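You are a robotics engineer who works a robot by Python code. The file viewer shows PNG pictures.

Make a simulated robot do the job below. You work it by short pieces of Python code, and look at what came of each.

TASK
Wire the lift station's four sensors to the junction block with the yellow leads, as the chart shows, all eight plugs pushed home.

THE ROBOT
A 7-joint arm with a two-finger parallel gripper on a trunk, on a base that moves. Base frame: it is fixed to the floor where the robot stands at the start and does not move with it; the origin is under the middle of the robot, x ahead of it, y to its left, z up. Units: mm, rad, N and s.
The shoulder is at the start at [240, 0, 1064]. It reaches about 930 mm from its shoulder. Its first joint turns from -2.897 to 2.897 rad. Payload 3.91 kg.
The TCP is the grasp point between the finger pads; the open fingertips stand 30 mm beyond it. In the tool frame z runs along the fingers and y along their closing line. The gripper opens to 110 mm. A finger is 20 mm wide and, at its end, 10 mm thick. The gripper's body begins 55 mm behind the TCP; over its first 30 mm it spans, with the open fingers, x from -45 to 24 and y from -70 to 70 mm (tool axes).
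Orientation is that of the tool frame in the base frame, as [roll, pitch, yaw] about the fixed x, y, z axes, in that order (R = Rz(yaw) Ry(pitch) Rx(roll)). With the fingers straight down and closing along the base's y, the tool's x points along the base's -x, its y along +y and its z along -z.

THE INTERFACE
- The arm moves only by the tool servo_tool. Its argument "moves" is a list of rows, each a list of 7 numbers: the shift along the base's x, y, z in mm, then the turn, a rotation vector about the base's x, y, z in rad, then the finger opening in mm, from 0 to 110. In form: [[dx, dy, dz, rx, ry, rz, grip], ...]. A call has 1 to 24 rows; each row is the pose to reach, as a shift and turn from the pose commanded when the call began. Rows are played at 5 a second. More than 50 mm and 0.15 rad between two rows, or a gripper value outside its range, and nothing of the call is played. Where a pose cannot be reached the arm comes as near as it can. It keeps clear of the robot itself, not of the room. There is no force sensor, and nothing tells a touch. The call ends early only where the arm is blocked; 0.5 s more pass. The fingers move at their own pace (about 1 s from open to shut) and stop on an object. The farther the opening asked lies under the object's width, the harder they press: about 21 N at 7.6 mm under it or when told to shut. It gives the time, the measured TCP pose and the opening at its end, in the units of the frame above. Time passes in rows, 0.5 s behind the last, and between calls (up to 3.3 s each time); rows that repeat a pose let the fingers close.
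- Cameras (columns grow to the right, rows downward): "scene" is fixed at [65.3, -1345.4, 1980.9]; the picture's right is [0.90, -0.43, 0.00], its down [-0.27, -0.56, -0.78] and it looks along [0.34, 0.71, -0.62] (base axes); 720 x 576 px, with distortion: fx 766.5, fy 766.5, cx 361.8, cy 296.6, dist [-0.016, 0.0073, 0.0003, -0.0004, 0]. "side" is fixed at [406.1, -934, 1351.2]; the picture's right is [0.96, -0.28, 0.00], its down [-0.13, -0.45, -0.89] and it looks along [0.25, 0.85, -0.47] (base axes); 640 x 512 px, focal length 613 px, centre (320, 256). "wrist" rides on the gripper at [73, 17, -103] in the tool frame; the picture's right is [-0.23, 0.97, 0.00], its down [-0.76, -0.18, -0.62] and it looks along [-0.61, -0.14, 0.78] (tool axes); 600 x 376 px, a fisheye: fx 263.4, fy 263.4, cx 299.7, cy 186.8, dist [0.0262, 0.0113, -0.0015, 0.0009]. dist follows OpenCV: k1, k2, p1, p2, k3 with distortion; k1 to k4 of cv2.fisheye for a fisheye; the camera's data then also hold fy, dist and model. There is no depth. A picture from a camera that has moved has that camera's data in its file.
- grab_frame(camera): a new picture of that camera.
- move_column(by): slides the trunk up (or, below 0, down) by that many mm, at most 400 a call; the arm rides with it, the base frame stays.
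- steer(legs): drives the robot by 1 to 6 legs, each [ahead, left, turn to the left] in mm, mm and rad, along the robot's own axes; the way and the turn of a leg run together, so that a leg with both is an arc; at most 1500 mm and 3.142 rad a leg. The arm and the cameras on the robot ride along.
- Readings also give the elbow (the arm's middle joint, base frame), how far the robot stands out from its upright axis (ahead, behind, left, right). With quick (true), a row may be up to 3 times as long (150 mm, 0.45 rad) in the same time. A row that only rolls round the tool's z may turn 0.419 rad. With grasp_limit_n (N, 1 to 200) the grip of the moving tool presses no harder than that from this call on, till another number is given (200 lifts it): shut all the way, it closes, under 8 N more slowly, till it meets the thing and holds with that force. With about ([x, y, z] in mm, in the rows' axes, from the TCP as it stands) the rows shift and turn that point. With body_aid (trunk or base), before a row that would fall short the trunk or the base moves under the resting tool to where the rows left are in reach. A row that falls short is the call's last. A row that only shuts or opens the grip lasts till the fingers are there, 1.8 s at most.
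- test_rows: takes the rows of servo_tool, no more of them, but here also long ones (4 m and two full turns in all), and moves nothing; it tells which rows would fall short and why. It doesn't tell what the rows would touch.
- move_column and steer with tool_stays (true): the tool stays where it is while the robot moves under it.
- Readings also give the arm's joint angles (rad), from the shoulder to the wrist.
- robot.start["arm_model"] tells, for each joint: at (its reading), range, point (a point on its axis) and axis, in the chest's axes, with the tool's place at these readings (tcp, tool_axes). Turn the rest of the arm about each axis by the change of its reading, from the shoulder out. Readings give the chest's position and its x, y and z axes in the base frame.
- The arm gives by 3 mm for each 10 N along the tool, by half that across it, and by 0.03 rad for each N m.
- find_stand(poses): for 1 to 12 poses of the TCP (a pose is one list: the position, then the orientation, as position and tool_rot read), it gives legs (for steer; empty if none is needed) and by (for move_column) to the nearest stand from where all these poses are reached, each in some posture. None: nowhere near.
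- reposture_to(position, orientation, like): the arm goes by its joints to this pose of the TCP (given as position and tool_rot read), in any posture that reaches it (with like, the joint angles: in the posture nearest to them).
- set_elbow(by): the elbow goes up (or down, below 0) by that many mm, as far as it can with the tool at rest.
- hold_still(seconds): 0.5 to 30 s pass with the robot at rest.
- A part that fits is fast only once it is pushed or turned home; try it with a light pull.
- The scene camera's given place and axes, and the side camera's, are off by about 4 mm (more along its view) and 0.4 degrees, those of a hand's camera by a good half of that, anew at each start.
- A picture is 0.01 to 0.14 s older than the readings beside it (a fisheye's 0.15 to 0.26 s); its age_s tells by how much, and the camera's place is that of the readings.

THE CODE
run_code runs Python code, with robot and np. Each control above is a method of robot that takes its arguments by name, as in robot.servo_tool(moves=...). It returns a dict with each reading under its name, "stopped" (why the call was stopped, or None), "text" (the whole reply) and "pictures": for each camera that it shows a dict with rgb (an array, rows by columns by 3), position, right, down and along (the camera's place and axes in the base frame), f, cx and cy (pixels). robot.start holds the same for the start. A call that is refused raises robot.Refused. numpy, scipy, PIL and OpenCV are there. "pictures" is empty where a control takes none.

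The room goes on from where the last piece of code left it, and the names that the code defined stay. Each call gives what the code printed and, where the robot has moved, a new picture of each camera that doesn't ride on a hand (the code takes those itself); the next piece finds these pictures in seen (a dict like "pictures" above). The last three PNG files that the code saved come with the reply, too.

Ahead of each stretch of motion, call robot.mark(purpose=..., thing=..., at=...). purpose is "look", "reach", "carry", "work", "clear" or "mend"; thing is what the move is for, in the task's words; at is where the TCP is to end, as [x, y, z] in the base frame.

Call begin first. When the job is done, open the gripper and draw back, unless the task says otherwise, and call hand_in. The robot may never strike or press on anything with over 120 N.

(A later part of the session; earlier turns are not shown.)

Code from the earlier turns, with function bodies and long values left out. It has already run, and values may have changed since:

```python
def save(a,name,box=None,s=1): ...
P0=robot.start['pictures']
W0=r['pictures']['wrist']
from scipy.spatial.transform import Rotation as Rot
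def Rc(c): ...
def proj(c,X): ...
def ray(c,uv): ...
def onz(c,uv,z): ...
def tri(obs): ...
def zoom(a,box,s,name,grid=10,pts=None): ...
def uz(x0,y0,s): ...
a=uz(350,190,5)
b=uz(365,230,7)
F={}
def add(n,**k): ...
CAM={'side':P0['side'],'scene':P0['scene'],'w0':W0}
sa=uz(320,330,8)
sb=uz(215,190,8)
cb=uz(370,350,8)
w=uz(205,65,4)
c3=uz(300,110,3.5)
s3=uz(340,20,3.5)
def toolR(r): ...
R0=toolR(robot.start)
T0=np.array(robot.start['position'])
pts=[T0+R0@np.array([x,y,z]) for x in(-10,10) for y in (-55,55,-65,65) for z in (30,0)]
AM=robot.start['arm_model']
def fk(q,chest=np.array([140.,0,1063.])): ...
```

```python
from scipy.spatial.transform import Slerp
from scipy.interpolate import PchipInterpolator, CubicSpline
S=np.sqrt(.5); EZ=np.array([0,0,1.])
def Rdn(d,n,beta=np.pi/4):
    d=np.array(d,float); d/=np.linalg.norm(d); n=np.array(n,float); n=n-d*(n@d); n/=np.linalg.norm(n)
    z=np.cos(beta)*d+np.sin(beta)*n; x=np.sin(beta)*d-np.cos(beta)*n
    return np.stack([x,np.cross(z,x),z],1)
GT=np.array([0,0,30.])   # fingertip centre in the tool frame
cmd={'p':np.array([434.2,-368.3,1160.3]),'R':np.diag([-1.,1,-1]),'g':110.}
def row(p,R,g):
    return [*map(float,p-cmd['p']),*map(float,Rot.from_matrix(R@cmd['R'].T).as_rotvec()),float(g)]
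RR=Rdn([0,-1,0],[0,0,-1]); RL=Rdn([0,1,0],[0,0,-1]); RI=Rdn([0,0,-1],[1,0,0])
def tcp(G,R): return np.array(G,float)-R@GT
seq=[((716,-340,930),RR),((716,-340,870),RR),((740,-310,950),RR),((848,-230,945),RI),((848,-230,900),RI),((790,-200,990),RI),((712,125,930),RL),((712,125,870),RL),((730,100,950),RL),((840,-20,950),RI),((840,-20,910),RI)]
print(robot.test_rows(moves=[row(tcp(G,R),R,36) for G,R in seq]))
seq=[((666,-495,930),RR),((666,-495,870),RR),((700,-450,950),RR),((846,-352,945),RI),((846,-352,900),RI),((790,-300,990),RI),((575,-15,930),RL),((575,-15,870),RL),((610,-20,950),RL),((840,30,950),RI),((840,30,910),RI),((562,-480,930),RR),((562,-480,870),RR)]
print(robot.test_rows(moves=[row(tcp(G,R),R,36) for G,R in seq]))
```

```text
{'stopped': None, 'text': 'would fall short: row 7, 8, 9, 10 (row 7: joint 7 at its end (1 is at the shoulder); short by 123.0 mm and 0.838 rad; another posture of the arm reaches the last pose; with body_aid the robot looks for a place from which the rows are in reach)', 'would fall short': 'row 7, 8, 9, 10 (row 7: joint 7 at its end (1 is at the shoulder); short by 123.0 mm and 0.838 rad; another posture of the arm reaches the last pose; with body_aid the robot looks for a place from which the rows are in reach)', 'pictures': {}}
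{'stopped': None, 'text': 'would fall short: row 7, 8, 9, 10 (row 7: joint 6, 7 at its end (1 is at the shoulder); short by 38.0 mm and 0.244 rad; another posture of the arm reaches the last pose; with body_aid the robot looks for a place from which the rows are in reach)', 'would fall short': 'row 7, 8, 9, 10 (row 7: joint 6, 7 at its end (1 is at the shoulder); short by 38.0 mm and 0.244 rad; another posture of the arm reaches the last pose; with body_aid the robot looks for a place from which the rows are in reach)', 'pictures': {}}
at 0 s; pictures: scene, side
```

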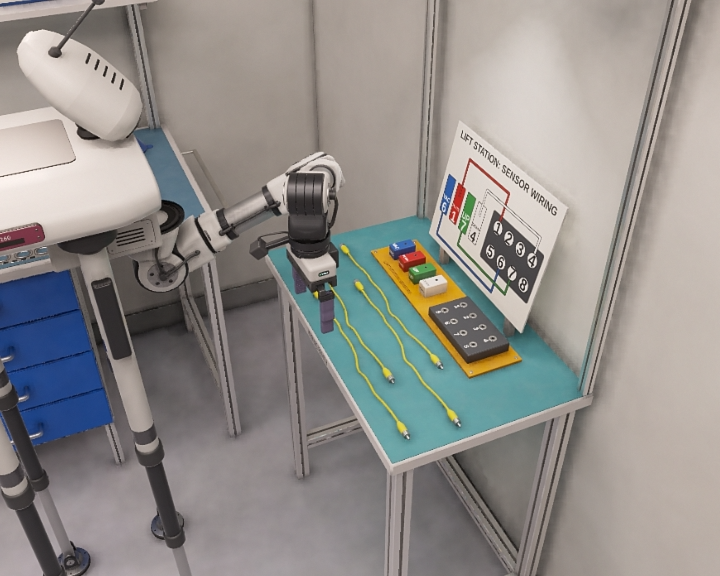

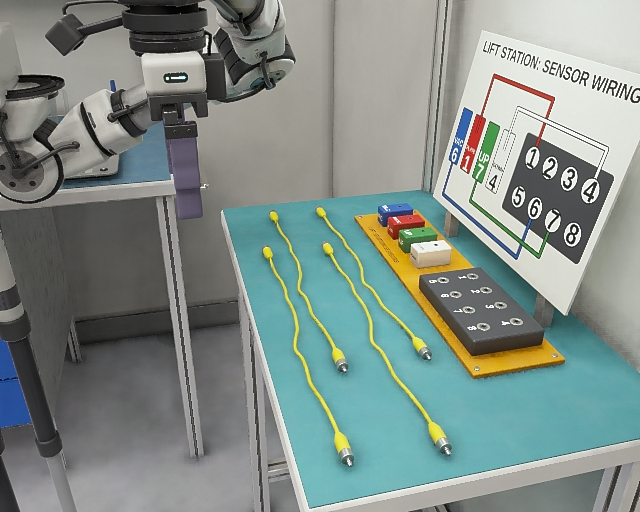

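```python
RNG=np.array(AM['range'])
def fkJ(q,chest):
    R=np.eye(3); t=np.zeros(3); P=[]; A=[]
    for i in range(7):
        ax=np.array(AM['axis'][i]); ax=ax/np.linalg.norm(ax); p=np.array(AM['point'][i])
        P.append(R@p+t+chest); A.append(R@ax)
        Ri=Rot.from_rotvec(ax*(q[i]-AM['at'][i])).as_matrix()
        t=R@(p-Ri@p)+t; R=R@Ri
    p=R@np.array(AM['tcp'])+t+chest; Rt=R@np.array(AM['tool_axes']).T
    J=np.array([np.r_[np.cross(a,p-o)/300,a] for a,o in zip(A,P)]).T
    return p,Rt,J,P
CH=np.array([140.,0,1063.])
def ik(p,R,q,chest=CH,it=30):
    q=np.array(q,float)
    for i in range(it):
        pp,RRr,J,P=fkJ(q,chest)
        e=np.r_[(p-pp)/300,Rot.from_matrix(R@RRr.T).as_rotvec()]
        if np.linalg.norm(e)<1e-4: break
        dq=J.T@np.linalg.solve(J@J.T+1e-4*np.eye(6),e); dq*=min(1,.3/np.abs(dq).max()); q+=dq
    return q
def follow(poses,q,chest=CH):
    out=[]; p0,R0_,_,_=fkJ(q,chest)
    for p,R in poses:
        sl=Slerp([0,1],Rot.from_matrix([R0_,R]))
        for s in np.linspace(0,1,12)[1:]: q=ik(p0+(p-p0)*s,sl(s).as_matrix(),q,chest)
        out.append(q.copy()); p0,R0_=p,R
    return out
def manifold(p,R,q,chest=CH,n=14,st=.3):
    res=[]
    for sg in (-1,1):
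        qq=q.copy(); prev=None; L=[]
        for i in range(n):
            _,_,J,P=fkJ(qq,chest); v=np.linalg.svd(J)[2][-1]
            if prev is None: v=v*sg*np.sign(v[0])
            else: v=v*np.sign(v@prev)
            prev=v; qq=ik(p,R,qq+v*st,chest); L.append(qq.copy())
        res=L[::-1]+[q] if sg<0 else res+L
    return res
seq=[((716,-340,870),RR),((848,-230,900),RI),((712,125,870),RL),((840,-20,910),RI)]
poses=[(tcp(G,R),R) for G,R in seq]
qs=follow(poses,np.array(AM['at']))
np.set_printoptions(precision=2,suppress=True,linewidth=160)
for (p,R),q in zip(poses,qs):
    print('pose',p,q)
    for qq in manifold(p,R,q,n=10,st=.4):
        m=np.minimum(qq-RNG[:,0],RNG[:,1]-qq)
        print('  ',qq,np.round(fkJ(qq,CH)[3][3]),'%.2f j%d'%(m.min(),m.argmin()+1))
```

```text
pose [ 716.   -318.79  891.21] [-0.5   1.19  1.32  1.78  1.6   1.15  0.41]
   [ 0.04  2.36  2.73  1.78 -0.95  0.58  2.08] [ 515.  -24. 1297.] -0.20 j2
   [-0.11  2.31  2.54  1.78 -0.72  0.49  1.92] [ 527.   11. 1283.] -0.14 j2
   [-0.22  2.24  2.38  1.78 -0.45  0.43  1.72] [ 537.   41. 1266.] -0.07 j2
   [-0.3   2.17  2.25  1.78 -0.17  0.4   1.49] [ 545.   65. 1247.] -0.00 j2
   [-0.36  2.09  2.15  1.78  0.12  0.4   1.26] [ 551.   86. 1226.] 0.07 j2
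   [-0.42  2.01  2.04  1.78  0.41  0.42  1.02] [ 557.  105. 1202.] 0.15 j2
   [-0.46  1.91  1.94  1.78  0.7   0.48  0.81] [ 562.  125. 1171.] 0.25 j2
   [-0.51  1.78  1.81  1.78  0.97  0.59  0.62] [ 566.  142. 1128.] 0.39 j2
   [-0.54  1.6   1.67  1.78  1.22  0.74  0.49] [ 567.  154. 1071.] 0.56 j2
   [-0.54  1.4   1.5   1.78  1.42  0.94  0.43] [ 563.  152. 1005.] 0.76 j2
   [-0.5   1.19  1.32  1.78  1.6   1.15  0.41] [552. 133. 938.] 0.78 j4
   [-0.42  1.    1.11  1.78  1.77  1.36  0.44] [536.  99. 880.] 0.65 j6
   [-0.29  0.84  0.88  1.78  1.91  1.54  0.49] [518.  56. 838.] 0.47 j6
   [-0.12  0.72  0.62  1.78  2.05  1.69  0.55] [500.  11. 812.] 0.31 j6
   [0.08 0.66 0.35 1.78 2.18 1.82 0.63] [484. -32. 798.] 0.19 j6
   [0.29 0.63 0.07 1.78 2.31 1.92 0.72] [469. -72. 792.] 0.09 j6
   [ 0.51  0.64 -0.2   1.78  2.45  2.01  0.82] [ 455. -111.  794.] 0.00 j6
   [ 0.71  0.68 -0.47  1.78  2.61  2.08  0.94] [ 441. -151.  803.] -0.07 j6
   [ 0.88  0.76 -0.71  1.78  2.8   2.14  1.08] [ 427. -192.  820.] -0.13 j6
   [ 1.02  0.87 -0.93  1.78  3.02  2.17  1.25] [ 414. -231.  846.] -0.17 j6
   [ 1.13  1.   -1.12  1.78  3.25  2.17  1.45] [ 403. -267.  882.] -0.39 j5
pose [ 826.79 -230.    921.21] [-0.42  1.76  1.71  1.82  2.22  1.31  1.58]
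   [ 0.95  0.77 -0.61  1.82  3.77  1.6   3.14] [ 414. -209.  824.] -0.90 j5
   [ 0.75  0.7  -0.35  1.82  3.64  1.68  3.01] [ 436. -166.  809.] -0.78 j5
   [ 0.53  0.67 -0.07  1.82  3.51  1.74  2.88] [ 457. -126.  802.] -0.65 j5
   [0.32 0.68 0.21 1.82 3.38 1.78 2.75] [478. -86. 804.] -0.52 j5
   [0.11 0.73 0.47 1.82 3.24 1.8  2.61] [499. -45. 815.] -0.38 j5
   [-0.07  0.81  0.73  1.82  3.08  1.81  2.45] [521.  -3. 835.] -0.22 j5
   [-0.22  0.94  0.96  1.82  2.91  1.78  2.27] [542.  39. 868.] -0.04 j5
   [-0.33  1.11  1.17  1.82  2.72  1.72  2.09] [562.  77. 916.] 0.14 j5
   [-0.4   1.31  1.36  1.82  2.54  1.62  1.9 ] [576. 105. 978.] 0.32 j5
   [-0.43  1.53  1.53  1.82  2.37  1.48  1.73] [ 582.  117. 1050.] 0.49 j5
   [-0.42  1.76  1.71  1.82  2.22  1.31  1.58] [ 578.  112. 1125.] 0.41 j2
   [-0.36  1.98  1.9   1.82  2.09  1.12  1.45] [ 565.   88. 1195.] 0.19 j2
   [-0.26  2.17  2.12  1.82  1.99  0.93  1.33] [ 545.   50. 1251.] -0.01 j2
   [-0.11  2.32  2.37  1.82  1.9   0.75  1.24] [ 522.    5. 1290.] -0.16 j2
   [0.09 2.42 2.64 1.82 1.83 0.59 1.16] [ 498.  -40. 1313.] -0.26 j2
   [0.3  2.47 2.92 1.82 1.77 0.44 1.1 ] [ 476.  -82. 1324.] -0.35 j3
   [0.53 2.49 3.2  1.82 1.73 0.31 1.03] [ 455. -123. 1327.] -0.64 j3
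   [0.75 2.46 3.49 1.82 1.7  0.17 0.94] [ 433. -164. 1321.] -0.92 j3
   [0.89 2.42 3.67 1.82 1.75 0.07 0.82] [ 419. -192. 1312.] -1.10 j3
   [0.94 2.39 3.74 1.82 1.93 0.03 0.6 ] [ 413. -203. 1307.] -1.17 j3
   [0.96 2.38 3.76 1.82 2.2  0.02 0.32] [ 411. -207. 1305.] -1.20 j3
pose [712.   103.79 891.21] [-0.74  2.03  2.01  1.91  1.65  1.71  3.66]
   [-0.26  0.6   0.43  1.91  3.97  2.36  5.25] [467.  45. 785.] -2.25 j7
   [-0.44  0.67  0.66  1.91  3.77  2.44  5.11] [471.  85. 798.] -2.11 j7
   [-0.58  0.76  0.86  1.91  3.54  2.51  4.93] [475. 122. 817.] -1.93 j7
   [-0.68  0.86  1.02  1.91  3.28  2.54  4.73] [480. 156. 841.] -1.73 j7
   [-0.76  0.97  1.15  1.91  3.01  2.54  4.51] [484. 185. 871.] -1.50 j7
   [-0.81  1.09  1.28  1.91  2.74  2.51  4.29] [488. 211. 906.] -1.28 j7
   [-0.85  1.24  1.4   1.91  2.47  2.43  4.08] [493. 233. 951.] -1.08 j7
   [-0.87  1.41  1.53  1.91  2.22  2.3   3.91] [ 497.  248. 1007.] -0.90 j7
   [-0.86  1.61  1.67  1.91  2.    2.13  3.78] [ 501.  250. 1074.] -0.77 j7
   [-0.82  1.82  1.83  1.91  1.81  1.93  3.7 ] [ 504.  234. 1144.] -0.70 j7
   [-0.74  2.03  2.01  1.91  1.65  1.71  3.66] [ 504.  200. 1208.] -0.66 j7
   [-0.62  2.2   2.22  1.91  1.5   1.51  3.66] [ 503.  153. 1259.] -0.66 j7
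   [-0.45  2.34  2.46  1.91  1.36  1.33  3.69] [ 500.  102. 1292.] -0.68 j7
   [-0.25  2.42  2.72  1.91  1.24  1.17  3.73] [ 497.   52. 1312.] -0.73 j7
   [-0.04  2.46  2.99  1.91  1.1   1.04  3.79] [ 494.    4. 1321.] -0.79 j7
   [0.18 2.46 3.25 1.91 0.96 0.92 3.88] [ 490.  -41. 1322.] -0.88 j7
   [0.38 2.43 3.51 1.91 0.79 0.82 3.99] [ 485.  -85. 1315.] -0.99 j7
   [0.56 2.37 3.73 1.91 0.59 0.73 4.14] [ 481. -127. 1301.] -1.17 j3
   [0.7  2.29 3.92 1.91 0.36 0.67 4.32] [ 476. -166. 1280.] -1.36 j3
   [0.81 2.19 4.08 1.91 0.1  0.64 4.53] [ 472. -201. 1254.] -1.53 j7
   [ 0.89  2.08  4.22  1.91 -0.17  0.65  4.75] [ 467. -231. 1223.] -1.74 j7
pose [818.79 -20.   931.21] [-0.97  1.76  1.65  2.05  2.2   1.1   1.83]
   [ 0.54  0.66 -0.58  2.05  3.43  1.79  3.42] [ 461. -108.  798.] -0.57 j5
   [ 0.32  0.6  -0.32  2.05  3.31  1.82  3.27] [463. -62. 785.] -0.45 j5
   [ 0.09  0.58 -0.05  2.05  3.19  1.84  3.14] [465. -18. 781.] -0.33 j5
   [-0.15  0.59  0.23  2.05  3.08  1.84  3.01] [467.  25. 783.] -0.22 j5
   [-0.37  0.64  0.49  2.05  2.96  1.82  2.87] [469.  71. 792.] -0.10 j5
   [-0.57  0.73  0.74  2.05  2.83  1.78  2.71] [471. 120. 812.] 0.03 j5
   [-0.74  0.87  0.97  2.05  2.69  1.72  2.54] [472. 172. 845.] 0.17 j5
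   [-0.86  1.05  1.17  2.05  2.54  1.61  2.36] [473. 221. 897.] 0.32 j5
   [-0.94  1.27  1.35  2.05  2.41  1.47  2.17] [472. 259. 965.] 0.46 j5
   [-0.98  1.51  1.5   2.05  2.29  1.29  2.  ] [ 471.  278. 1045.] 0.52 j4
   [-0.97  1.76  1.65  2.05  2.2   1.1   1.83] [ 468.  273. 1129.] 0.40 j2
   [-0.93  2.    1.82  2.05  2.14  0.89  1.67] [ 464.  245. 1206.] 0.16 j2
   [-0.84  2.22  2.    2.05  2.12  0.7   1.5 ] [ 461.  200. 1269.] -0.06 j2
   [-0.71  2.39  2.21  2.05  2.15  0.53  1.32] [ 457.  149. 1311.] -0.22 j2
   [-0.54  2.5   2.43  2.05  2.23  0.41  1.12] [ 454.  102. 1336.] -0.34 j2
   [-0.37  2.57  2.65  2.05  2.37  0.32  0.9 ] [ 452.   65. 1349.] -0.41 j2
   [-0.21  2.61  2.84  2.05  2.55  0.26  0.65] [ 450.   35. 1355.] -0.44 j2
   [-0.08  2.62  3.    2.05  2.76  0.23  0.39] [ 449.   11. 1358.] -0.46 j2
   [0.04 2.63 3.14 2.05 2.98 0.21 0.12] [ 448.   -9. 1359.] -0.57 j3
   [ 0.16  2.62  3.27  2.05  3.21  0.21 -0.15] [ 447.  -28. 1358.] -0.71 j3
   [ 0.27  2.61  3.41  2.05  3.45  0.22 -0.42] [ 446.  -48. 1356.] -0.84 j3
at 0 s; pictures: none, as the robot has not moved
```

```python
def flip(q): 
    q=q.copy(); q[4]-=np.pi; q[5]*=-1; q[6]-=np.pi; return q
qf=flip(np.array([-0.54,1.6,1.67,1.78,1.22,0.74,0.49]))
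print(fkJ(qf,CH)[:2])
allp=[('DR',(716,-340,870),RR),('1',(848,-230,900),RI),('DL',(712,125,870),RL),('red',(840,-20,910),RI),('CR',(666,-495,870),RR),('4',(846,-352,900),RI),('CL',(680,-25,870),RL),('wh',(836,-130,910),RI),('BR',(604,-335,870),RR),('6',(800,-270,900),RI),('BL',(617,130,870),RL),('blue',(840,30,910),RI),('AR',(562,-480,870),RR),('7',(800,-312,900),RI),('AL',(575,-12,870),RL)]
for dz in (0,100):
    ch=CH+[0,0,dz]; q=qf.copy(); print('dz',dz)
    for n,G,R in allp:
        p=tcp(G,R); q=follow([(p,R)],q,ch)[0]
        M=manifold(p,R,q,ch,n=10,st=.2)
        mg=[np.minimum(qq-RNG[:,0],RNG[:,1]-qq).min() for qq in M]
        ez=[fkJ(qq,ch)[3][3][2] for qq in M]
        ok=[e for e,m in zip(ez,mg) if m>0.03]
        q=M[int(np.argmax([m-abs(e-1120-dz*.5)/1000 for m,e in zip(mg,ez)]))]
        m=np.minimum(q-RNG[:,0],RNG[:,1]-q)
        print(n,q,np.round(fkJ(q,ch)[3][3]),'%.2f j%d'%(m.min(),m.argmin()+1),'elbow z ok',np.round([min(ok),max(ok)]) if ok else None)
p=tcp((716,-335,950),RR); q1=ik(p,RR,flip(np.array([-0.5,1.8,1.8,1.78,1.0,0.6,0.6])))
print(q1,fkJ(q1,CH)[3][3])
for s in np.linspace(0,1,11):
    q=np.array(AM['at'])*(1-s)+q1*s; pp,Rr,_,P=fkJ(q,CH); print(np.round(pp),np.round(P[5]),np.round(P[3]),Rr[:,2])
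```

```text
(array([ 717.82, -316.84,  888.06]), array([[ 0.01, -1.  ,  0.  ],
       [-0.71, -0.01, -0.71],
       [ 0.71,  0.  , -0.71]]))
dz 0
DR [-0.52  1.69  1.74  1.78 -2.05 -0.66 -2.59] [ 567.  149. 1102.] 0.41 j7 elbow z ok [ 811. 1203.]
1 [-0.43  1.6   1.58  1.82 -0.81 -1.43 -1.45] [ 582.  118. 1072.] 0.57 j2 elbow z ok [ 904. 1213.]
DL [-0.79  1.92  1.91  1.91 -1.41 -1.83  0.53] [ 504.  220. 1175.] 0.18 j6 elbow z ok [1141. 1234.]
red [-0.98  1.69  1.61  2.05 -0.92 -1.16 -1.26] [ 469.  277. 1104.] 0.48 j2 elbow z ok [ 794. 1220.]
CR [-0.08  1.92  1.99  1.66 -2.2  -0.38 -2.77] [ 584.   -4. 1173.] 0.23 j7 elbow z ok [ 809. 1201.]
4 [-0.1   1.66  1.65  1.55 -0.87 -1.43 -1.54] [ 601.   -0. 1092.] 0.50 j2 elbow z ok [ 968. 1231.]
CL [-0.44  1.96  1.95  1.88 -1.66 -1.87  0.25] [ 560.  114. 1188.] 0.14 j6 elbow z ok [1188. 1218.]
wh [-0.7   1.58  1.54  2.   -0.83 -1.39 -1.35] [ 537.  206. 1066.] 0.57 j4 elbow z ok [ 825. 1221.]
BR [-0.55  2.01  1.91  2.16 -2.02 -0.29 -2.85] [ 540.  145. 1204.] 0.15 j7 elbow z ok [ 751. 1204.]
6 [-0.35  1.64  1.61  1.9  -0.83 -1.51 -1.6 ] [ 590.   89. 1085.] 0.49 j6 elbow z ok [ 941. 1227.]
BL [-0.94  1.96  1.86  2.23 -1.45 -1.85  0.35] [ 465.  253. 1191.] 0.16 j6 elbow z ok [1153. 1226.]
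blue [-1.09  1.65  1.58  2.05 -0.94 -1.11 -1.14] [ 436.  302. 1091.] 0.51 j2 elbow z ok [ 792. 1242.]
AR [ 0.56  0.53  0.25  1.99 -0.65 -1.79 -2.77] [ 414. -120.  769.] 0.21 j6 elbow z ok [768. 786.]
7 [-0.23  1.63  1.61  1.8  -0.83 -1.53 -1.6 ] [ 598.   48. 1082.] 0.47 j6 elbow z ok [ 805. 1219.]
AL [-0.55  1.95  1.85  2.23 -1.73 -1.91 -0.02] [ 545.  149. 1187.] 0.10 j6 elbow z ok [1187. 1223.]
dz 100
DR [-0.46  1.63  1.95  1.72 -2.08 -0.48 -2.45] [ 577.  131. 1171.] 0.53 j2 elbow z ok [ 873. 1246.]
1 [-0.41  1.52  1.77  1.78 -0.67 -1.31 -1.58] [ 583.  111. 1136.] 0.65 j2 elbow z ok [ 995. 1318.]
DL [-0.71  1.79  2.09  1.85 -1.3  -1.72  0.44] [ 529.  209. 1224.] 0.29 j6 elbow z ok [1159. 1319.]
red [-0.94  1.62  1.83  2.02 -0.69 -1.05 -1.41] [ 480.  271. 1170.] 0.55 j4 elbow z ok [ 848. 1329.]
CR [ 0.01  1.82  2.19  1.6  -2.31 -0.21 -2.61] [ 594.  -33. 1232.] 0.35 j2 elbow z ok [ 873. 1232.]
4 [-0.08  1.5   1.75  1.51 -0.71 -1.35 -1.61] [ 600.   -6. 1133.] 0.65 j6 elbow z ok [1070. 1291.]
CL [-0.34  1.84  2.16  1.82 -1.57 -1.72  0.18] [ 581.   90. 1242.] 0.29 j6 elbow z ok [1179. 1311.]
wh [-0.68  1.55  1.78  1.97 -0.66 -1.25 -1.51] [ 541.  200. 1147.] 0.60 j4 elbow z ok [ 874. 1317.]
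BR [-0.47  0.39  1.05  2.1  -0.93 -1.61 -2.58] [389.  42. 836.] 0.40 j6 elbow z ok [ 819. 1014.]
6 [-0.31  1.59  1.83  1.86 -0.71 -1.38 -1.74] [ 593.   77. 1159.] 0.58 j2 elbow z ok [ 858. 1315.]
BL [-0.8   1.89  2.15  2.17 -1.33 -1.68  0.22] [ 505.  228. 1256.] 0.28 j2 elbow z ok [1187. 1313.]
blue [-1.07  1.55  1.79  2.02 -0.7  -1.01 -1.25] [ 443.  299. 1148.] 0.55 j4 elbow z ok [ 850. 1335.]
AR [ 0.62  0.33  0.18  1.93 -0.57 -1.62 -2.6 ] [359. -93. 834.] 0.39 j6 elbow z ok [834. 879.]
7 [-0.21  1.53  1.79  1.77 -0.7  -1.43 -1.72] [ 599.   40. 1142.] 0.58 j6 elbow z ok [ 864. 1178.]
AL [-0.39  1.9   2.17  2.16 -1.62 -1.68 -0.09] [ 572.  105. 1261.] 0.26 j2 elbow z ok [1191. 1316.]
[-0.55  1.86  1.67  1.78 -2.25 -0.71 -2.55] [ 553.36  150.88 1162.37]
[ 434. -368. 1160.] [ 434. -368. 1365.] [ 564.  -69. 1209.] [-0. -0. -1.]
[ 385. -374. 1155.] [ 467. -366. 1343.] [ 569.  -48. 1205.] [-0.4  -0.04 -0.92]
[ 351. -387. 1182.] [ 500. -360. 1319.] [ 574.  -27. 1200.] [-0.73 -0.13 -0.67]
[ 349. -411. 1228.] [ 533. -350. 1295.] [ 577.   -5. 1196.] [-0.9  -0.3  -0.33]
[ 391. -444. 1273.] [ 566. -336. 1271.] [ 578.   17. 1191.] [-0.85 -0.53  0.01]
[ 472. -473. 1294.] [ 597. -317. 1246.] [ 578.   39. 1186.] [-0.61 -0.76  0.23]
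[ 574. -485. 1274.] [ 626. -295. 1220.] [ 576.   61. 1182.] [-0.25 -0.93  0.26]
[ 668. -472. 1214.] [ 653. -268. 1195.] [ 573.   84. 1177.] [ 0.07 -0.99  0.09]
[ 730. -432. 1127.] [ 678. -238. 1169.] [ 568.  107. 1172.] [ 0.26 -0.94 -0.2 ]
[ 745. -375. 1037.] [ 699. -205. 1142.] [ 562.  129. 1167.] [ 0.23 -0.83 -0.51]
[ 716. -314.  971.] [ 716. -169. 1116.] [ 553.  151. 1162.] [ 0.   -0.71 -0.71]
at 0 s; pictures: none, as the robot has not moved
```

```python
import time
print('cabinet floor edge',onz(W0,(103,62),0),onz(W0,(148,160),0), 'legs',onz(W0,(276,52),0),onz(W0,(417,35),0))
def swivel(P):
    Sx,E,Wr=P[1],P[3],P[5]; u=(Wr-Sx)/np.linalg.norm(Wr-Sx); up=EZ-u*u[2]; up/=np.linalg.norm(up); lf=np.cross(up,u)
    e=E-Sx; return np.arctan2(e@lf,e@up)
def iks(p,R,q,sw,chest):
    q=q.copy()
    for i in range(40):
        pp,Rr,J,P=fkJ(q,chest)
        e=np.r_[(p-pp)/300,Rot.from_matrix(R@Rr.T).as_rotvec(),sw-swivel(P)]
        if np.linalg.norm(e)<1e-3: break
        g=np.zeros(7); s0=swivel(P)
        for j in range(4):
            qq=q.copy(); qq[j]+=1e-4; g[j]=(swivel(fkJ(qq,chest)[3])-s0)/1e-4
        JJ=np.vstack([J,g]); dq=np.linalg.solve(JJ.T@JJ+1e-4*np.eye(7),JJ.T@e); q+=dq*min(1,.4/np.abs(dq).max())
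    return q,np.linalg.norm(e)
key=[a for a in allp if a[0] in ('DR','AR','CR','4','blue','DL','BL','AL')]
seed={id(RR):np.array([-0.54,1.6,1.67,1.5,1.22,0.9,0.2]),id(RI):np.array([-0.43,1.6,1.58,1.5,2.2,1.2,1.4]),id(RL):np.array([-0.8,1.8,1.8,1.6,1.7,1.7,3.])}
t0=time.time()
for bx,by,dz in [(0,-250,0),(0,-250,100),(-100,-150,0),(-100,-250,0),(-100,-250,100),(-150,-150,0),(-150,-250,0),(-150,-200,100),(-200,-150,0),(-200,-150,100),(-50,-350,50)]:
    ch=CH+[bx,by,dz]; print('stand',bx,by,dz)
    for sw in (0.9,1.2,1.5):
        o=[]
        for n,G,R in key:
            q,e=iks(tcp(G,R),R,seed[id(R)],sw,ch); m=np.minimum(q-RNG[:,0],RNG[:,1]-q)
            o.append('%s %.2f/j%d%s'%(n,m.min(),m.argmin()+1,'!' if e>.01 else ''))
        print('   ',sw,' | '.join(o))
print(time.time()-t0)
```

```text
cabinet floor edge [  258.86 -1417.13     0.  ] [  912.37 -1457.03     0.  ] legs [ 537.77 -504.55    0.  ] [571.2  169.77   0.  ]
stand 0 -250 0
    0.9 DR 0.11/j2 | DL -1.09/j7 | CR 0.07/j2 | 4 0.04/j2 | BL -1.01/j7 | blue 0.08/j2 | AR 0.01/j2 | AL -0.65/j7
    1.2 DR 0.33/j2 | DL -1.18/j7 | CR 0.31/j2 | 4 0.28/j2 | BL -1.12/j7 | blue 0.29/j2 | AR 0.17/j4 | AL -0.73/j7
    1.5 DR 0.57/j2 | DL -1.31/j7 | CR 0.52/j4 | 4 0.53/j2 | BL -1.27/j7 | blue 0.29/j7 | AR 0.17/j4 | AL -0.86/j7
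stand 0 -250 100
    0.9 DR 0.27/j2 | DL -0.98/j7 | CR 0.24/j2 | 4 0.20/j2 | BL -0.87/j7 | blue 0.23/j2 | AR 0.19/j2 | AL -0.49/j7
    1.2 DR 0.47/j2 | DL -1.09/j7 | CR 0.45/j2 | 4 0.42/j2 | BL -1.01/j7 | blue 0.43/j2 | AR 0.24/j4 | AL -0.62/j7
    1.5 DR 0.70/j2 | DL -1.24/j7 | CR 0.58/j4 | 4 0.36/j5 | BL -1.19/j7 | blue 0.34/j7 | AR 0.24/j4 | AL -0.80/j7
stand -100 -150 0
    0.9 DR 0.20/j2 | DL -1.08/j7 | CR 0.17/j2 | 4 0.15/j2 | BL -0.92/j7 | blue 0.12/j2 | AR 0.08/j2 | AL -0.60/j7
    1.2 DR 0.38/j2 | DL -1.14/j7 | CR 0.37/j2 | 4 0.34/j2 | BL -1.00/j7 | blue 0.32/j2 | AR 0.32/j2 | AL -0.64/j7
    1.5 DR 0.58/j2 | DL -1.25/j7 | CR 0.58/j2 | 4 0.54/j2 | BL -1.12/j7 | blue 0.48/j7 | AR 0.57/j2 | AL -0.73/j7
stand -100 -250 0
    0.9 DR 0.20/j2 | DL -1.26/j7 | CR 0.15/j2 | 4 0.12/j2 | BL -1.11/j7 | blue 0.05/j7 | AR 0.07/j2 | AL -0.78/j7
    1.2 DR 0.38/j2 | DL -1.32/j7 | CR 0.35/j2 | 4 0.32/j2 | BL -1.20/j7 | blue 0.15/j7 | AR 0.31/j2 | AL -0.85/j7
    1.5 DR 0.58/j2 | DL -1.43/j7 | CR 0.57/j2 | 4 0.54/j2 | BL -1.33/j7 | blue 0.15/j7 | AR 0.49/j4 | AL -0.97/j7
stand -100 -250 100
    0.9 DR 0.33/j3 | DL -1.16/j7 | CR 0.31/j2 | 4 0.28/j2 | BL -0.99/j7 | blue 0.20/j7 | AR 0.23/j2 | AL -0.65/j7
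    1.2 DR 0.53/j2 | DL -1.24/j7 | CR 0.50/j2 | 4 0.46/j2 | BL -1.11/j7 | blue 0.23/j7 | AR 0.45/j2 | AL -0.76/j7
    1.5 DR 0.71/j2 | DL -1.35/j7 | CR 0.70/j2 | 4 0.46/j5 | BL -1.25/j7 | blue 0.18/j7 | AR 0.55/j4 | AL -0.91/j7
stand -150 -150 0
    0.9 DR 0.26/j2 | DL -1.20/j7 | CR 0.23/j2 | 4 0.21/j2 | BL -1.01/j7 | blue 0.18/j2 | AR 0.12/j2 | AL -0.70/j7
    1.2 DR 0.42/j2 | DL -1.25/j7 | CR 0.40/j2 | 4 0.37/j2 | BL -1.07/j7 | blue 0.35/j2 | AR 0.34/j2 | AL -0.74/j7
    1.5 DR 0.59/j2 | DL -1.34/j7 | CR 0.58/j2 | 4 0.55/j2 | BL -1.19/j7 | blue 0.36/j7 | AR 0.57/j2 | AL -0.84/j7
stand -150 -250 0
    0.9 DR 0.27/j2 | DL -1.38/j7 | CR 0.20/j2 | 4 0.18/j2 | BL -1.18/j7 | blue -0.13/j7 | AR 0.10/j2 | AL -0.86/j7
    1.2 DR 0.42/j2 | DL -1.43/j7 | CR 0.38/j2 | 4 0.36/j2 | BL -1.26/j7 | blue -0.00/j7 | AR 0.33/j2 | AL -0.93/j7
    1.5 DR 0.59/j2 | DL -1.51/j7 | CR 0.58/j2 | 4 0.54/j2 | BL -1.38/j7 | blue 0.02/j7 | AR 0.57/j2 | AL -1.05/j7
stand -150 -200 100
    0.9 DR 0.32/j3 | DL -1.20/j7 | CR 0.33/j3 | 4 0.35/j2 | BL -0.99/j7 | blue 0.28/j7 | AR 0.27/j2 | AL -0.67/j7
    1.2 DR 0.56/j2 | DL -1.26/j7 | CR 0.53/j2 | 4 0.50/j2 | BL -1.08/j7 | blue 0.30/j7 | AR 0.47/j2 | AL -0.75/j7
    1.5 DR 0.72/j2 | DL -1.36/j7 | CR 0.71/j2 | 4 0.52/j5 | BL -1.21/j7 | blue 0.24/j7 | AR 0.70/j2 | AL -0.88/j7
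stand -200 -150 0
    0.9 DR 0.35/j2 | DL -1.36/j7 | CR 0.30/j2 | 4 0.30/j2 | BL -1.10/j7 | blue 0.15/j7 | AR 0.16/j2 | AL -0.81/j7
    1.2 DR 0.47/j2 | DL -1.39/j7 | CR 0.44/j2 | 4 0.42/j2 | BL -1.16/j7 | blue 0.22/j7 | AR 0.36/j2 | AL -0.85/j7
    1.5 DR 0.60/j2 | DL -1.46/j7 | CR 0.59/j2 | 4 0.56/j2 | BL -1.27/j7 | blue 0.21/j7 | AR 0.58/j2 | AL -0.94/j7
stand -200 -150 100
    0.9 DR 0.31/j3 | DL -1.30/j7 | CR 0.31/j3 | 4 0.32/j3 | BL -1.01/j7 | blue 0.24/j7 | AR 0.32/j2 | AL -0.71/j7
    1.2 DR 0.58/j3 | DL -1.34/j7 | CR 0.58/j3 | 4 0.56/j2 | BL -1.08/j7 | blue 0.28/j7 | AR 0.51/j2 | AL -0.77/j7
    1.5 DR 0.73/j2 | DL -1.40/j7 | CR 0.73/j2 | 4 0.62/j5 | BL -1.20/j7 | blue 0.24/j7 | AR 0.71/j2 | AL -0.88/j7
stand -50 -350 50
    0.9 DR 0.25/j2 | DL -1.31/j7 | CR 0.18/j2 | 4 0.14/j2 | BL -1.19/j7 | blue -0.44/j7 | AR 0.12/j2 | AL -0.85/j7
    1.2 DR 0.44/j2 | DL -1.40/j7 | CR 0.40/j2 | 4 0.36/j2 | BL -1.31/j7 | blue -0.22/j7 | AR 0.34/j4 | AL -0.97/j7
    1.5 DR 0.64/j2 | DL -1.52/j7 | CR 0.63/j2 | 4 0.54/j5 | BL -1.46/j7 | blue -0.16/j7 | AR 0.34/j4 | AL -1.13/j7
3.0913515090942383
at 0 s; pictures: none, as the robot has not moved
```

```python
def marg(q): 
    m=np.minimum(q-RNG[:,0],RNG[:,1]-q); return m.min(),m.argmin()+1
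for bx,by,dz in [(0,0,100),(0,-120,100),(0,-250,100),(-100,0,100),(-100,-100,0),(-100,-100,100),(-100,-200,100),(-170,0,100),(-170,-100,100),(0,200,100),(80,200,100)]:
    ch=CH+[bx,by,dz]; print('stand',bx,by,dz)
    for sw in (0.9,1.2,1.5):
        o=[]
        for n,G,R in key:
            q,e=iks(tcp(G,R),R,seed[id(R)],sw,ch)
            if by<=0: q=flip(q)
            o.append('%s %.2f/j%d%s'%(n,*marg(q),'!' if e>.01 else ''))
        print('   ',sw,' | '.join(o))
print(swivel(fkJ(np.array(AM['at']),CH)[3]))
```

```text
stand 0 0 100
    0.9 DR -0.01/j5 | DL 0.26/j2 | CR 0.32/j2 | 4 0.29/j2 | BL 0.21/j2 | blue 0.17/j2 | AR -1.29/j7 | AL 0.21/j2
    1.2 DR 0.48/j2 | DL 0.19/j6 | CR 0.09/j7 | 4 0.47/j2 | BL 0.15/j6 | blue 0.40/j2 | AR -0.72/j7 | AL 0.12/j6
    1.5 DR 0.43/j7 | DL -0.03/j6 | CR 0.03/j7 | 4 0.65/j6 | BL -0.09/j6 | blue 0.55/j4 | AR -0.49/j7 | AL -0.14/j6
stand 0 -120 100
    0.9 DR -0.07/j5 | DL 0.27/j2 | CR 0.22/j5 | 4 0.23/j2 | BL 0.21/j2 | blue 0.19/j2 | AR -1.40/j7 | AL 0.20/j2
    1.2 DR 0.47/j2 | DL 0.29/j6 | CR 0.24/j7 | 4 0.44/j2 | BL 0.24/j6 | blue 0.40/j2 | AR -0.56/j7 | AL 0.13/j6
    1.5 DR 0.68/j7 | DL 0.09/j6 | CR 0.15/j7 | 4 0.66/j2 | BL 0.04/j6 | blue 0.63/j4 | AR -0.32/j7 | AL -0.12/j6
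stand 0 -250 100
    0.9 DR -0.06/j5 | DL 0.30/j2 | CR 0.00/j5 | 4 0.20/j2 | BL 0.24/j2 | blue 0.23/j2 | AR 0.19/j2 | AL 0.20/j2
    1.2 DR 0.41/j5 | DL 0.45/j6 | CR 0.45/j2 | 4 0.42/j2 | BL 0.42/j6 | blue 0.43/j2 | AR 0.12/j7 | AL 0.21/j6
    1.5 DR 0.70/j2 | DL 0.28/j6 | CR 0.47/j7 | 4 0.61/j4 | BL 0.25/j6 | blue 0.65/j2 | AR 0.16/j7 | AL -0.00/j6
stand -100 0 100
    0.9 DR -0.12/j5 | DL 0.33/j3 | CR -0.02/j5 | 4 0.33/j3 | BL 0.27/j2 | blue 0.25/j2 | AR 0.31/j2 | AL 0.26/j2
    1.2 DR 0.37/j5 | DL 0.25/j6 | CR 0.51/j5 | 4 0.53/j2 | BL 0.19/j6 | blue 0.44/j2 | AR 0.07/j7 | AL 0.12/j6
    1.5 DR 0.72/j2 | DL 0.07/j6 | CR 0.51/j7 | 4 0.68/j2 | BL -0.02/j6 | blue 0.65/j2 | AR 0.01/j7 | AL -0.12/j6
stand -100 -100 0
    0.9 DR -0.11/j5 | DL 0.19/j2 | CR 0.01/j5 | 4 0.18/j2 | BL 0.11/j2 | blue 0.11/j2 | AR 0.10/j2 | AL 0.08/j2
    1.2 DR 0.32/j5 | DL 0.24/j6 | CR 0.38/j2 | 4 0.35/j2 | BL 0.19/j6 | blue 0.31/j2 | AR 0.21/j7 | AL 0.05/j6
    1.5 DR 0.58/j2 | DL 0.06/j6 | CR 0.45/j7 | 4 0.54/j2 | BL -0.03/j6 | blue 0.53/j2 | AR 0.08/j7 | AL -0.19/j6
stand -100 -100 100
    0.9 DR -0.13/j5 | DL 0.33/j3 | CR -0.05/j5 | 4 0.33/j2 | BL 0.27/j2 | blue 0.26/j2 | AR 0.26/j2 | AL 0.24/j2
    1.2 DR 0.33/j5 | DL 0.33/j6 | CR 0.52/j5 | 4 0.49/j2 | BL 0.28/j6 | blue 0.45/j2 | AR 0.20/j7 | AL 0.15/j6
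    1.5 DR 0.70/j5 | DL 0.17/j6 | CR 0.55/j7 | 4 0.67/j2 | BL 0.08/j6 | blue 0.65/j2 | AR 0.13/j7 | AL -0.08/j6
stand -100 -200 100
    0.9 DR -0.12/j5 | DL 0.33/j3 | CR -0.09/j5 | 4 0.29/j2 | BL 0.29/j2 | blue 0.29/j2 | AR 0.05/j5 | AL 0.24/j2
    1.2 DR 0.29/j5 | DL 0.45/j6 | CR 0.47/j5 | 4 0.47/j2 | BL 0.39/j6 | blue 0.47/j2 | AR 0.46/j2 | AL 0.21/j6
    1.5 DR 0.64/j5 | DL 0.30/j6 | CR 0.68/j7 | 4 0.67/j2 | BL 0.22/j6 | blue 0.66/j2 | AR 0.35/j7 | AL 0.00/j6
stand -170 0 100
    0.9 DR -0.15/j5 | DL 0.31/j3 | CR -0.11/j5 | 4 0.31/j3 | BL 0.33/j2 | blue 0.32/j2 | AR 0.05/j5 | AL 0.31/j2
    1.2 DR 0.23/j5 | DL 0.31/j6 | CR 0.29/j5 | 4 0.54/j4 | BL 0.23/j6 | blue 0.48/j2 | AR 0.52/j7 | AL 0.13/j6
    1.5 DR 0.58/j5 | DL 0.18/j6 | CR 0.65/j5 | 4 0.54/j4 | BL 0.05/j6 | blue 0.66/j2 | AR 0.36/j7 | AL -0.07/j6
stand -170 -100 100
    0.9 DR -0.15/j5 | DL 0.31/j3 | CR -0.12/j5 | 4 0.33/j3 | BL 0.33/j2 | blue 0.34/j2 | AR -0.01/j5 | AL 0.29/j2
    1.2 DR 0.23/j5 | DL 0.40/j6 | CR 0.33/j5 | 4 0.55/j2 | BL 0.32/j6 | blue 0.49/j2 | AR 0.50/j2 | AL 0.18/j6
    1.5 DR 0.57/j5 | DL 0.28/j6 | CR 0.70/j5 | 4 0.69/j2 | BL 0.15/j6 | blue 0.66/j2 | AR 0.43/j7 | AL -0.02/j6
stand 0 200 100
    0.9 DR 0.32/j3 | DL -0.38/j7 | CR 0.31/j3 | 4 0.31/j3 | BL -0.13/j7 | blue 0.19/j2 | AR 0.32/j3 | AL -0.03/j7
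    1.2 DR 0.54/j2 | DL -0.39/j7 | CR 0.58/j3 | 4 0.51/j4 | BL -0.12/j7 | blue 0.41/j2 | AR 0.55/j2 | AL 0.03/j7
    1.5 DR 0.72/j2 | DL -0.44/j7 | CR 0.74/j2 | 4 0.51/j4 | BL -0.15/j7 | blue 0.38/j5 | AR 0.72/j2 | AL -0.13/j6
stand 80 200 100
    0.9 DR 0.32/j2 | DL -0.17/j7 | CR 0.32/j3 | 4 0.33/j3 | BL 0.08/j7 | blue 0.15/j2 | AR 0.33/j3 | AL 0.16/j7
    1.2 DR 0.50/j2 | DL -0.16/j7 | CR 0.57/j2 | 4 0.55/j2 | BL 0.12/j7 | blue 0.38/j2 | AR 0.52/j2 | AL 0.16/j6
    1.5 DR 0.71/j2 | DL -0.19/j7 | CR 0.72/j2 | 4 0.49/j5 | BL -0.12/j6 | blue 0.34/j5 | AR 0.71/j2 | AL -0.08/j6
1.595801940235626
at 0 s; pictures: none, as the robot has not moved
```

```python
for uv in [(60,2),(100,2),(200,2),(300,2),(45,30)]: print('wrist',uv,onz(W0,uv,0))
for uv in [(0,575),(180,575),(360,575),(170,525),(72,560)]: print('scene',uv,onz(P0['scene'],uv,0))
for bx,by,dz in [(0,-300,0),(0,-300,100),(0,-360,100),(-50,-250,100),(-50,-300,100),(-50,-300,0)]:
    ch=CH+[bx,by,dz]; print('stand',bx,by,dz)
    for sw in (1.0,1.2,1.4,1.6):
        o=[]
        for n,G,R in key:
            q,e=iks(tcp(G,R),R,seed[id(R)],sw,ch); q=flip(q)
            o.append('%s %.2f/j%d%s(%.1f)'%(n,*marg(q),'!' if e>.01 else '',q[5]))
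        print('   ',sw,' | '.join(o))
```

```text
wrist (60, 2) [ -180.44 -1538.85     0.  ]
wrist (100, 2) [  -36.4  -1281.96     0.  ]
wrist (200, 2) [ 202.32 -774.12    0.  ]
wrist (300, 2) [ 337.42 -343.87    0.  ]
wrist (45, 30) [ -106.91 -1735.76     0.  ]
scene (0, 575) [-345.54  202.17    0.  ]
scene (180, 575) [121.11 -18.22   0.  ]
scene (360, 575) [ 586.19 -238.99    0.  ]
scene (170, 525) [137.78 159.63   0.  ]
scene (72, 560) [-150.75  163.78    0.  ]
stand 0 -300 0
    1.0 DR 0.04/j5(-0.8) | DL 0.22/j2(-1.4) | CR 0.15/j2(-0.5) | 4 0.11/j2(-0.9) | BL 0.17/j2(-1.4) | blue 0.17/j2(-0.4) | AR 0.10/j2(-0.3) | AL 0.11/j2(-1.6)
    1.2 DR 0.29/j5(-0.9) | DL 0.36/j2(-1.6) | CR 0.31/j2(-0.6) | 4 0.28/j2(-1.0) | BL 0.32/j2(-1.6) | blue 0.31/j2(-0.5) | AR 0.16/j4(-0.5) | AL 0.22/j6(-1.8)
    1.4 DR 0.49/j2(-1.0) | DL 0.33/j6(-1.7) | CR 0.48/j2(-0.7) | 4 0.45/j2(-1.2) | BL 0.31/j6(-1.7) | blue 0.45/j2(-0.7) | AR 0.16/j4(-0.7) | AL 0.06/j6(-2.0)
    1.6 DR 0.65/j2(-1.1) | DL 0.22/j6(-1.8) | CR 0.49/j7(-0.9) | 4 0.55/j4(-1.3) | BL 0.19/j6(-1.8) | blue 0.60/j2(-0.8) | AR 0.16/j4(-0.8) | AL -0.09/j6(-2.1)
stand 0 -300 100
    1.0 DR 0.10/j5(-0.7) | DL 0.37/j2(-1.4) | CR 0.25/j5(-0.4) | 4 0.26/j2(-0.9) | BL 0.32/j2(-1.4) | blue 0.32/j2(-0.3) | AR 0.23/j4(-0.2) | AL 0.28/j2(-1.6)
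    1.2 DR 0.37/j5(-0.8) | DL 0.50/j2(-1.5) | CR 0.45/j2(-0.5) | 4 0.41/j2(-1.0) | BL 0.46/j2(-1.5) | blue 0.45/j2(-0.4) | AR 0.23/j4(-0.4) | AL 0.27/j6(-1.7)
    1.4 DR 0.60/j5(-0.9) | DL 0.42/j6(-1.6) | CR 0.55/j4(-0.6) | 4 0.57/j2(-1.1) | BL 0.39/j6(-1.6) | blue 0.58/j2(-0.6) | AR 0.23/j4(-0.5) | AL 0.14/j6(-1.9)
    1.6 DR 0.77/j2(-1.0) | DL 0.32/j6(-1.7) | CR 0.56/j4(-0.8) | 4 0.58/j4(-1.2) | BL 0.29/j6(-1.7) | blue 0.72/j2(-0.7) | AR 0.23/j4(-0.7) | AL 0.01/j6(-2.0)
stand 0 -360 100
    1.0 DR 0.10/j5(-0.8) | DL 0.40/j2(-1.3) | CR 0.20/j5(-0.5) | 4 0.26/j2(-0.8) | BL 0.34/j2(-1.3) | blue 0.35/j2(-0.3) | AR 0.24/j4(-0.3) | AL 0.29/j2(-1.5)
    1.2 DR 0.34/j5(-0.9) | DL 0.52/j2(-1.4) | CR 0.45/j2(-0.6) | 4 0.41/j2(-0.9) | BL 0.48/j2(-1.4) | blue 0.47/j2(-0.4) | AR 0.24/j4(-0.5) | AL 0.36/j6(-1.6)
    1.4 DR 0.55/j5(-1.0) | DL 0.52/j6(-1.5) | CR 0.56/j4(-0.7) | 4 0.57/j2(-1.0) | BL 0.50/j6(-1.5) | blue 0.59/j2(-0.6) | AR 0.24/j4(-0.6) | AL 0.24/j6(-1.8)
    1.6 DR 0.73/j5(-1.1) | DL 0.44/j6(-1.6) | CR 0.56/j4(-0.9) | 4 0.57/j4(-1.1) | BL 0.41/j6(-1.6) | blue 0.72/j2(-0.7) | AR 0.24/j4(-0.8) | AL 0.13/j6(-1.9)
stand -50 -250 100
    1.0 DR 0.06/j5(-0.7) | DL 0.40/j2(-1.4) | CR 0.18/j5(-0.4) | 4 0.30/j2(-0.9) | BL 0.33/j2(-1.4) | blue 0.33/j2(-0.3) | AR 0.28/j2(-0.2) | AL 0.29/j2(-1.6)
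    1.2 DR 0.34/j5(-0.8) | DL 0.48/j6(-1.5) | CR 0.47/j2(-0.5) | 4 0.44/j2(-1.0) | BL 0.44/j6(-1.6) | blue 0.45/j2(-0.5) | AR 0.39/j4(-0.4) | AL 0.24/j6(-1.8)
    1.4 DR 0.57/j5(-0.9) | DL 0.37/j6(-1.6) | CR 0.62/j2(-0.6) | 4 0.58/j2(-1.1) | BL 0.32/j6(-1.7) | blue 0.59/j2(-0.6) | AR 0.35/j7(-0.5) | AL 0.09/j6(-1.9)
    1.6 DR 0.77/j5(-1.0) | DL 0.28/j6(-1.7) | CR 0.59/j7(-0.8) | 4 0.74/j2(-1.2) | BL 0.22/j6(-1.8) | blue 0.72/j2(-0.7) | AR 0.33/j7(-0.7) | AL -0.04/j6(-2.0)
stand -50 -300 100
    1.0 DR 0.06/j5(-0.8) | DL 0.41/j3(-1.3) | CR 0.15/j5(-0.5) | 4 0.29/j2(-0.8) | BL 0.35/j2(-1.4) | blue 0.35/j2(-0.3) | AR 0.28/j2(-0.3) | AL 0.29/j2(-1.6)
    1.2 DR 0.31/j5(-0.9) | DL 0.53/j2(-1.5) | CR 0.47/j2(-0.6) | 4 0.43/j2(-0.9) | BL 0.48/j2(-1.5) | blue 0.47/j2(-0.4) | AR 0.38/j4(-0.4) | AL 0.29/j6(-1.7)
    1.4 DR 0.54/j5(-1.0) | DL 0.45/j6(-1.6) | CR 0.62/j2(-0.7) | 4 0.58/j2(-1.0) | BL 0.40/j6(-1.6) | blue 0.60/j2(-0.6) | AR 0.38/j4(-0.6) | AL 0.16/j6(-1.8)
    1.6 DR 0.73/j5(-1.1) | DL 0.37/j6(-1.6) | CR 0.70/j7(-0.8) | 4 0.74/j2(-1.1) | BL 0.31/j6(-1.7) | blue 0.72/j2(-0.7) | AR 0.38/j4(-0.8) | AL 0.04/j6(-2.0)
stand -50 -300 0
    1.0 DR 0.02/j5(-0.9) | DL 0.26/j2(-1.4) | CR 0.12/j5(-0.6) | 4 0.14/j2(-0.8) | BL 0.19/j2(-1.4) | blue 0.21/j2(-0.4) | AR 0.12/j2(-0.4) | AL 0.13/j2(-1.6)
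    1.2 DR 0.25/j5(-1.0) | DL 0.38/j2(-1.5) | CR 0.33/j2(-0.7) | 4 0.30/j2(-1.0) | BL 0.34/j2(-1.6) | blue 0.33/j2(-0.6) | AR 0.29/j2(-0.5) | AL 0.23/j6(-1.8)
    1.4 DR 0.46/j5(-1.0) | DL 0.36/j6(-1.7) | CR 0.49/j2(-0.8) | 4 0.45/j2(-1.1) | BL 0.32/j6(-1.7) | blue 0.46/j2(-0.7) | AR 0.31/j4(-0.7) | AL 0.07/j6(-1.9)
    1.6 DR 0.65/j2(-1.2) | DL 0.26/j6(-1.7) | CR 0.59/j7(-0.9) | 4 0.61/j2(-1.2) | BL 0.20/j6(-1.8) | blue 0.60/j2(-0.8) | AR 0.31/j4(-0.9) | AL -0.07/j6(-2.1)
at 0 s; pictures: none, as the robot has not moved
```

```python
def brief(r):
    print({k:r[k] for k in ('t','stopped','position','tool_rot','grip_width','joint angles','elbow') if k in r})
pH=tcp((716,-338,955),RR)
robot.mark(purpose='reach',thing="plug of the first yellow lead",at=[float(v) for v in pH])
r=robot.steer(legs=[[-40,-270,0]]); print(r['text'])
r=robot.move_column(by=100); print(r['text'])
ch=np.array(r['chest position'])
q1,e=iks(pH,RR,seed[id(RR)],1.3,ch); q1=flip(q1); print(q1,e)
qa=np.array(r['joint angles'])
for s in np.linspace(0,1,11):
    q=qa*(1-s)+q1*s; pp,Rr,_,P=fkJ(q,ch); print(np.round(pp),np.round(P[5]),np.round(P[3]),Rr[:,2])
```

```text
t: 2.8
position: [394.2, -637.2, 1161.2]
tool_rot: [-3.141, 0.001, -3.139]
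grip_width: 110.0
joint angles: [0.117, 1.939, 1.049, 1.754, 1.073, 1.972, 1.068]
elbow: [522.7, -338.2, 1210.8]
trunk travel left (down, up): [-579.0, 104.0]
robot x, y, heading: [-43.2, -270.1, 0.001]
stands out: [636.0, 340.0, 340.0, 438.0]
chest position: [99.2, -269.5, 1063.7]
chest axes: [[1.0, 0.0015, 0.0001], [-0.0015, 1.0, -0.0003], [-0.0001, 0.0003, 1.0]]
t: 4.6
position: [395.9, -638.5, 1259.7]
tool_rot: [-3.141, 0.001, -3.139]
grip_width: 110.0
joint angles: [0.115, 1.943, 1.051, 1.754, 1.072, 1.97, 1.07]
elbow: [523.0, -340.3, 1312.4]
trunk travel left (down, up): [-679.0, 4.0]
robot x, y, heading: [-43.2, -270.5, 0.001]
stands out: [636.0, 340.0, 340.0, 438.0]
chest position: [100.7, -269.7, 1163.1]
chest axes: [[1.0, 0.0015, -0.0001], [-0.0015, 1.0, 0.0], [0.0001, 0.0, 1.0]]
[-1.01  1.72  1.81  1.71 -2.46 -0.93 -1.88] 0.0002565101530140591
[ 395. -638. 1261.] [ 395. -638. 1466.] [ 524. -338. 1310.] [ 0. -0. -1.]
[ 363. -641. 1252.] [ 452. -628. 1436.] [ 534. -302. 1301.] [-0.44 -0.06 -0.9 ]
[ 353. -654. 1281.] [ 509. -607. 1405.] [ 539. -265. 1291.] [-0.76 -0.23 -0.61]
[ 388. -676. 1328.] [ 562. -577. 1372.] [ 540. -227. 1281.] [-0.85 -0.49 -0.22]
[ 479. -692. 1364.] [ 610. -537. 1338.] [ 536. -189. 1271.] [-0.64 -0.76  0.12]
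[ 605. -679. 1361.] [ 652. -488. 1303.] [ 528. -151. 1261.] [-0.23 -0.93  0.28]
[ 731. -628. 1306.] [ 685. -432. 1268.] [ 515. -113. 1250.] [ 0.23 -0.96  0.19]
[ 816. -545. 1211.] [ 709. -371. 1231.] [ 497.  -78. 1240.] [ 0.52 -0.85 -0.1 ]
[ 835. -451. 1103.] [ 722. -306. 1195.] [ 475.  -44. 1229.] [ 0.55 -0.71 -0.45]
[ 792. -371. 1017.] [ 725. -239. 1158.] [ 449.  -13. 1219.] [ 0.33 -0.65 -0.69]
[ 716. -317.  976.] [ 716. -172. 1121.] [ 419.   15. 1208.] [ 0.   -0.71 -0.71]
at 5 s; pictures: scene, side
```

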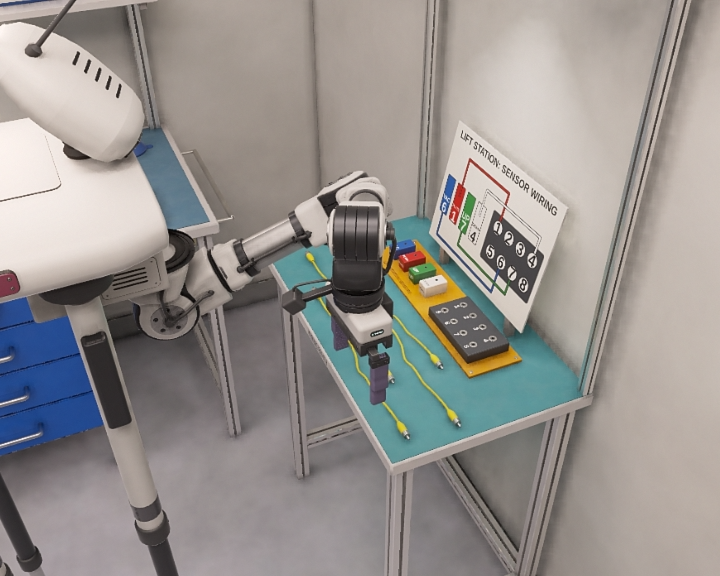

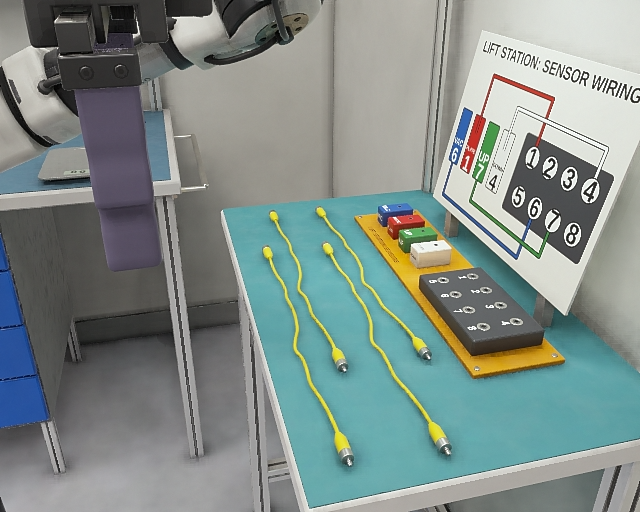

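```python
VIEWS={}
def snap(name,r,cams=('wrist','side','scene')):
    v={'p':np.array(r['position']),'R':toolR(r),'g':r['grip_width'],'q':np.array(r['joint angles']),'pc':cmd['p'].copy(),'Rc':cmd['R'].copy()}
    for c in cams: v[c]=robot.grab_frame(camera=c)['pictures'][c]
    VIEWS[name]=v; return v
VIEWS['0']={'p':T0,'R':R0,'g':110.,'wrist':W0,'side':P0['side'],'scene':P0['scene']}
v=snap('1',r)
print('back right corner',onz(P0['scene'],(590,397),861),'back left',onz(P0['scene'],(420,215),861))
tp=np.array([[x,y,z] for x in(-10,10) for y in(-70,70) for z in(30,-50)]+[[x,y,z] for x in(-45,24) for y in(-70,70) for z in(-55,-120)]+[[105,17,-125],[80,30,-90],[0,0,-250]])
def chartx(z): return 903+(z-912)*0.217
for s in np.linspace(.5,1,11):
    q=qa*(1-s)+q1*s; pp,Rr,_,P=fkJ(q,ch); X=pp+tp@Rr.T
    i=np.argmin(chartx(X[:,2])-X[:,0]); print(round(s,2),np.round(X[i]),round(chartx(X[i,2])-X[i,0]),round(X[:,2].min()))
save(v['wrist']['rgb'],'a.png',s=2)
```

```text
back right corner [ 950.58 -560.29  861.  ] back left [971.42 189.83 861.  ]
0.5 [ 717. -599. 1271.] 264 1261
0.55 [ 733. -560. 1223.] 238 1223
0.6 [ 807. -641. 1308.] 182 1182
0.65 [ 857. -589. 1255.] 120 1149
0.7 [ 883. -534. 1177.] 77 1128
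0.75 [ 882. -480. 1100.] 62 1088
0.8 [ 856. -432. 1032.] 73 1027
0.85 [ 871. -451. 1093.] 72 981
0.9 [ 859. -404. 1035.] 71 949
0.95 [ 829. -363.  985.] 90 938
1.0 [ 786. -331.  948.] 125 948
at 5 s; pictures: a.png
```

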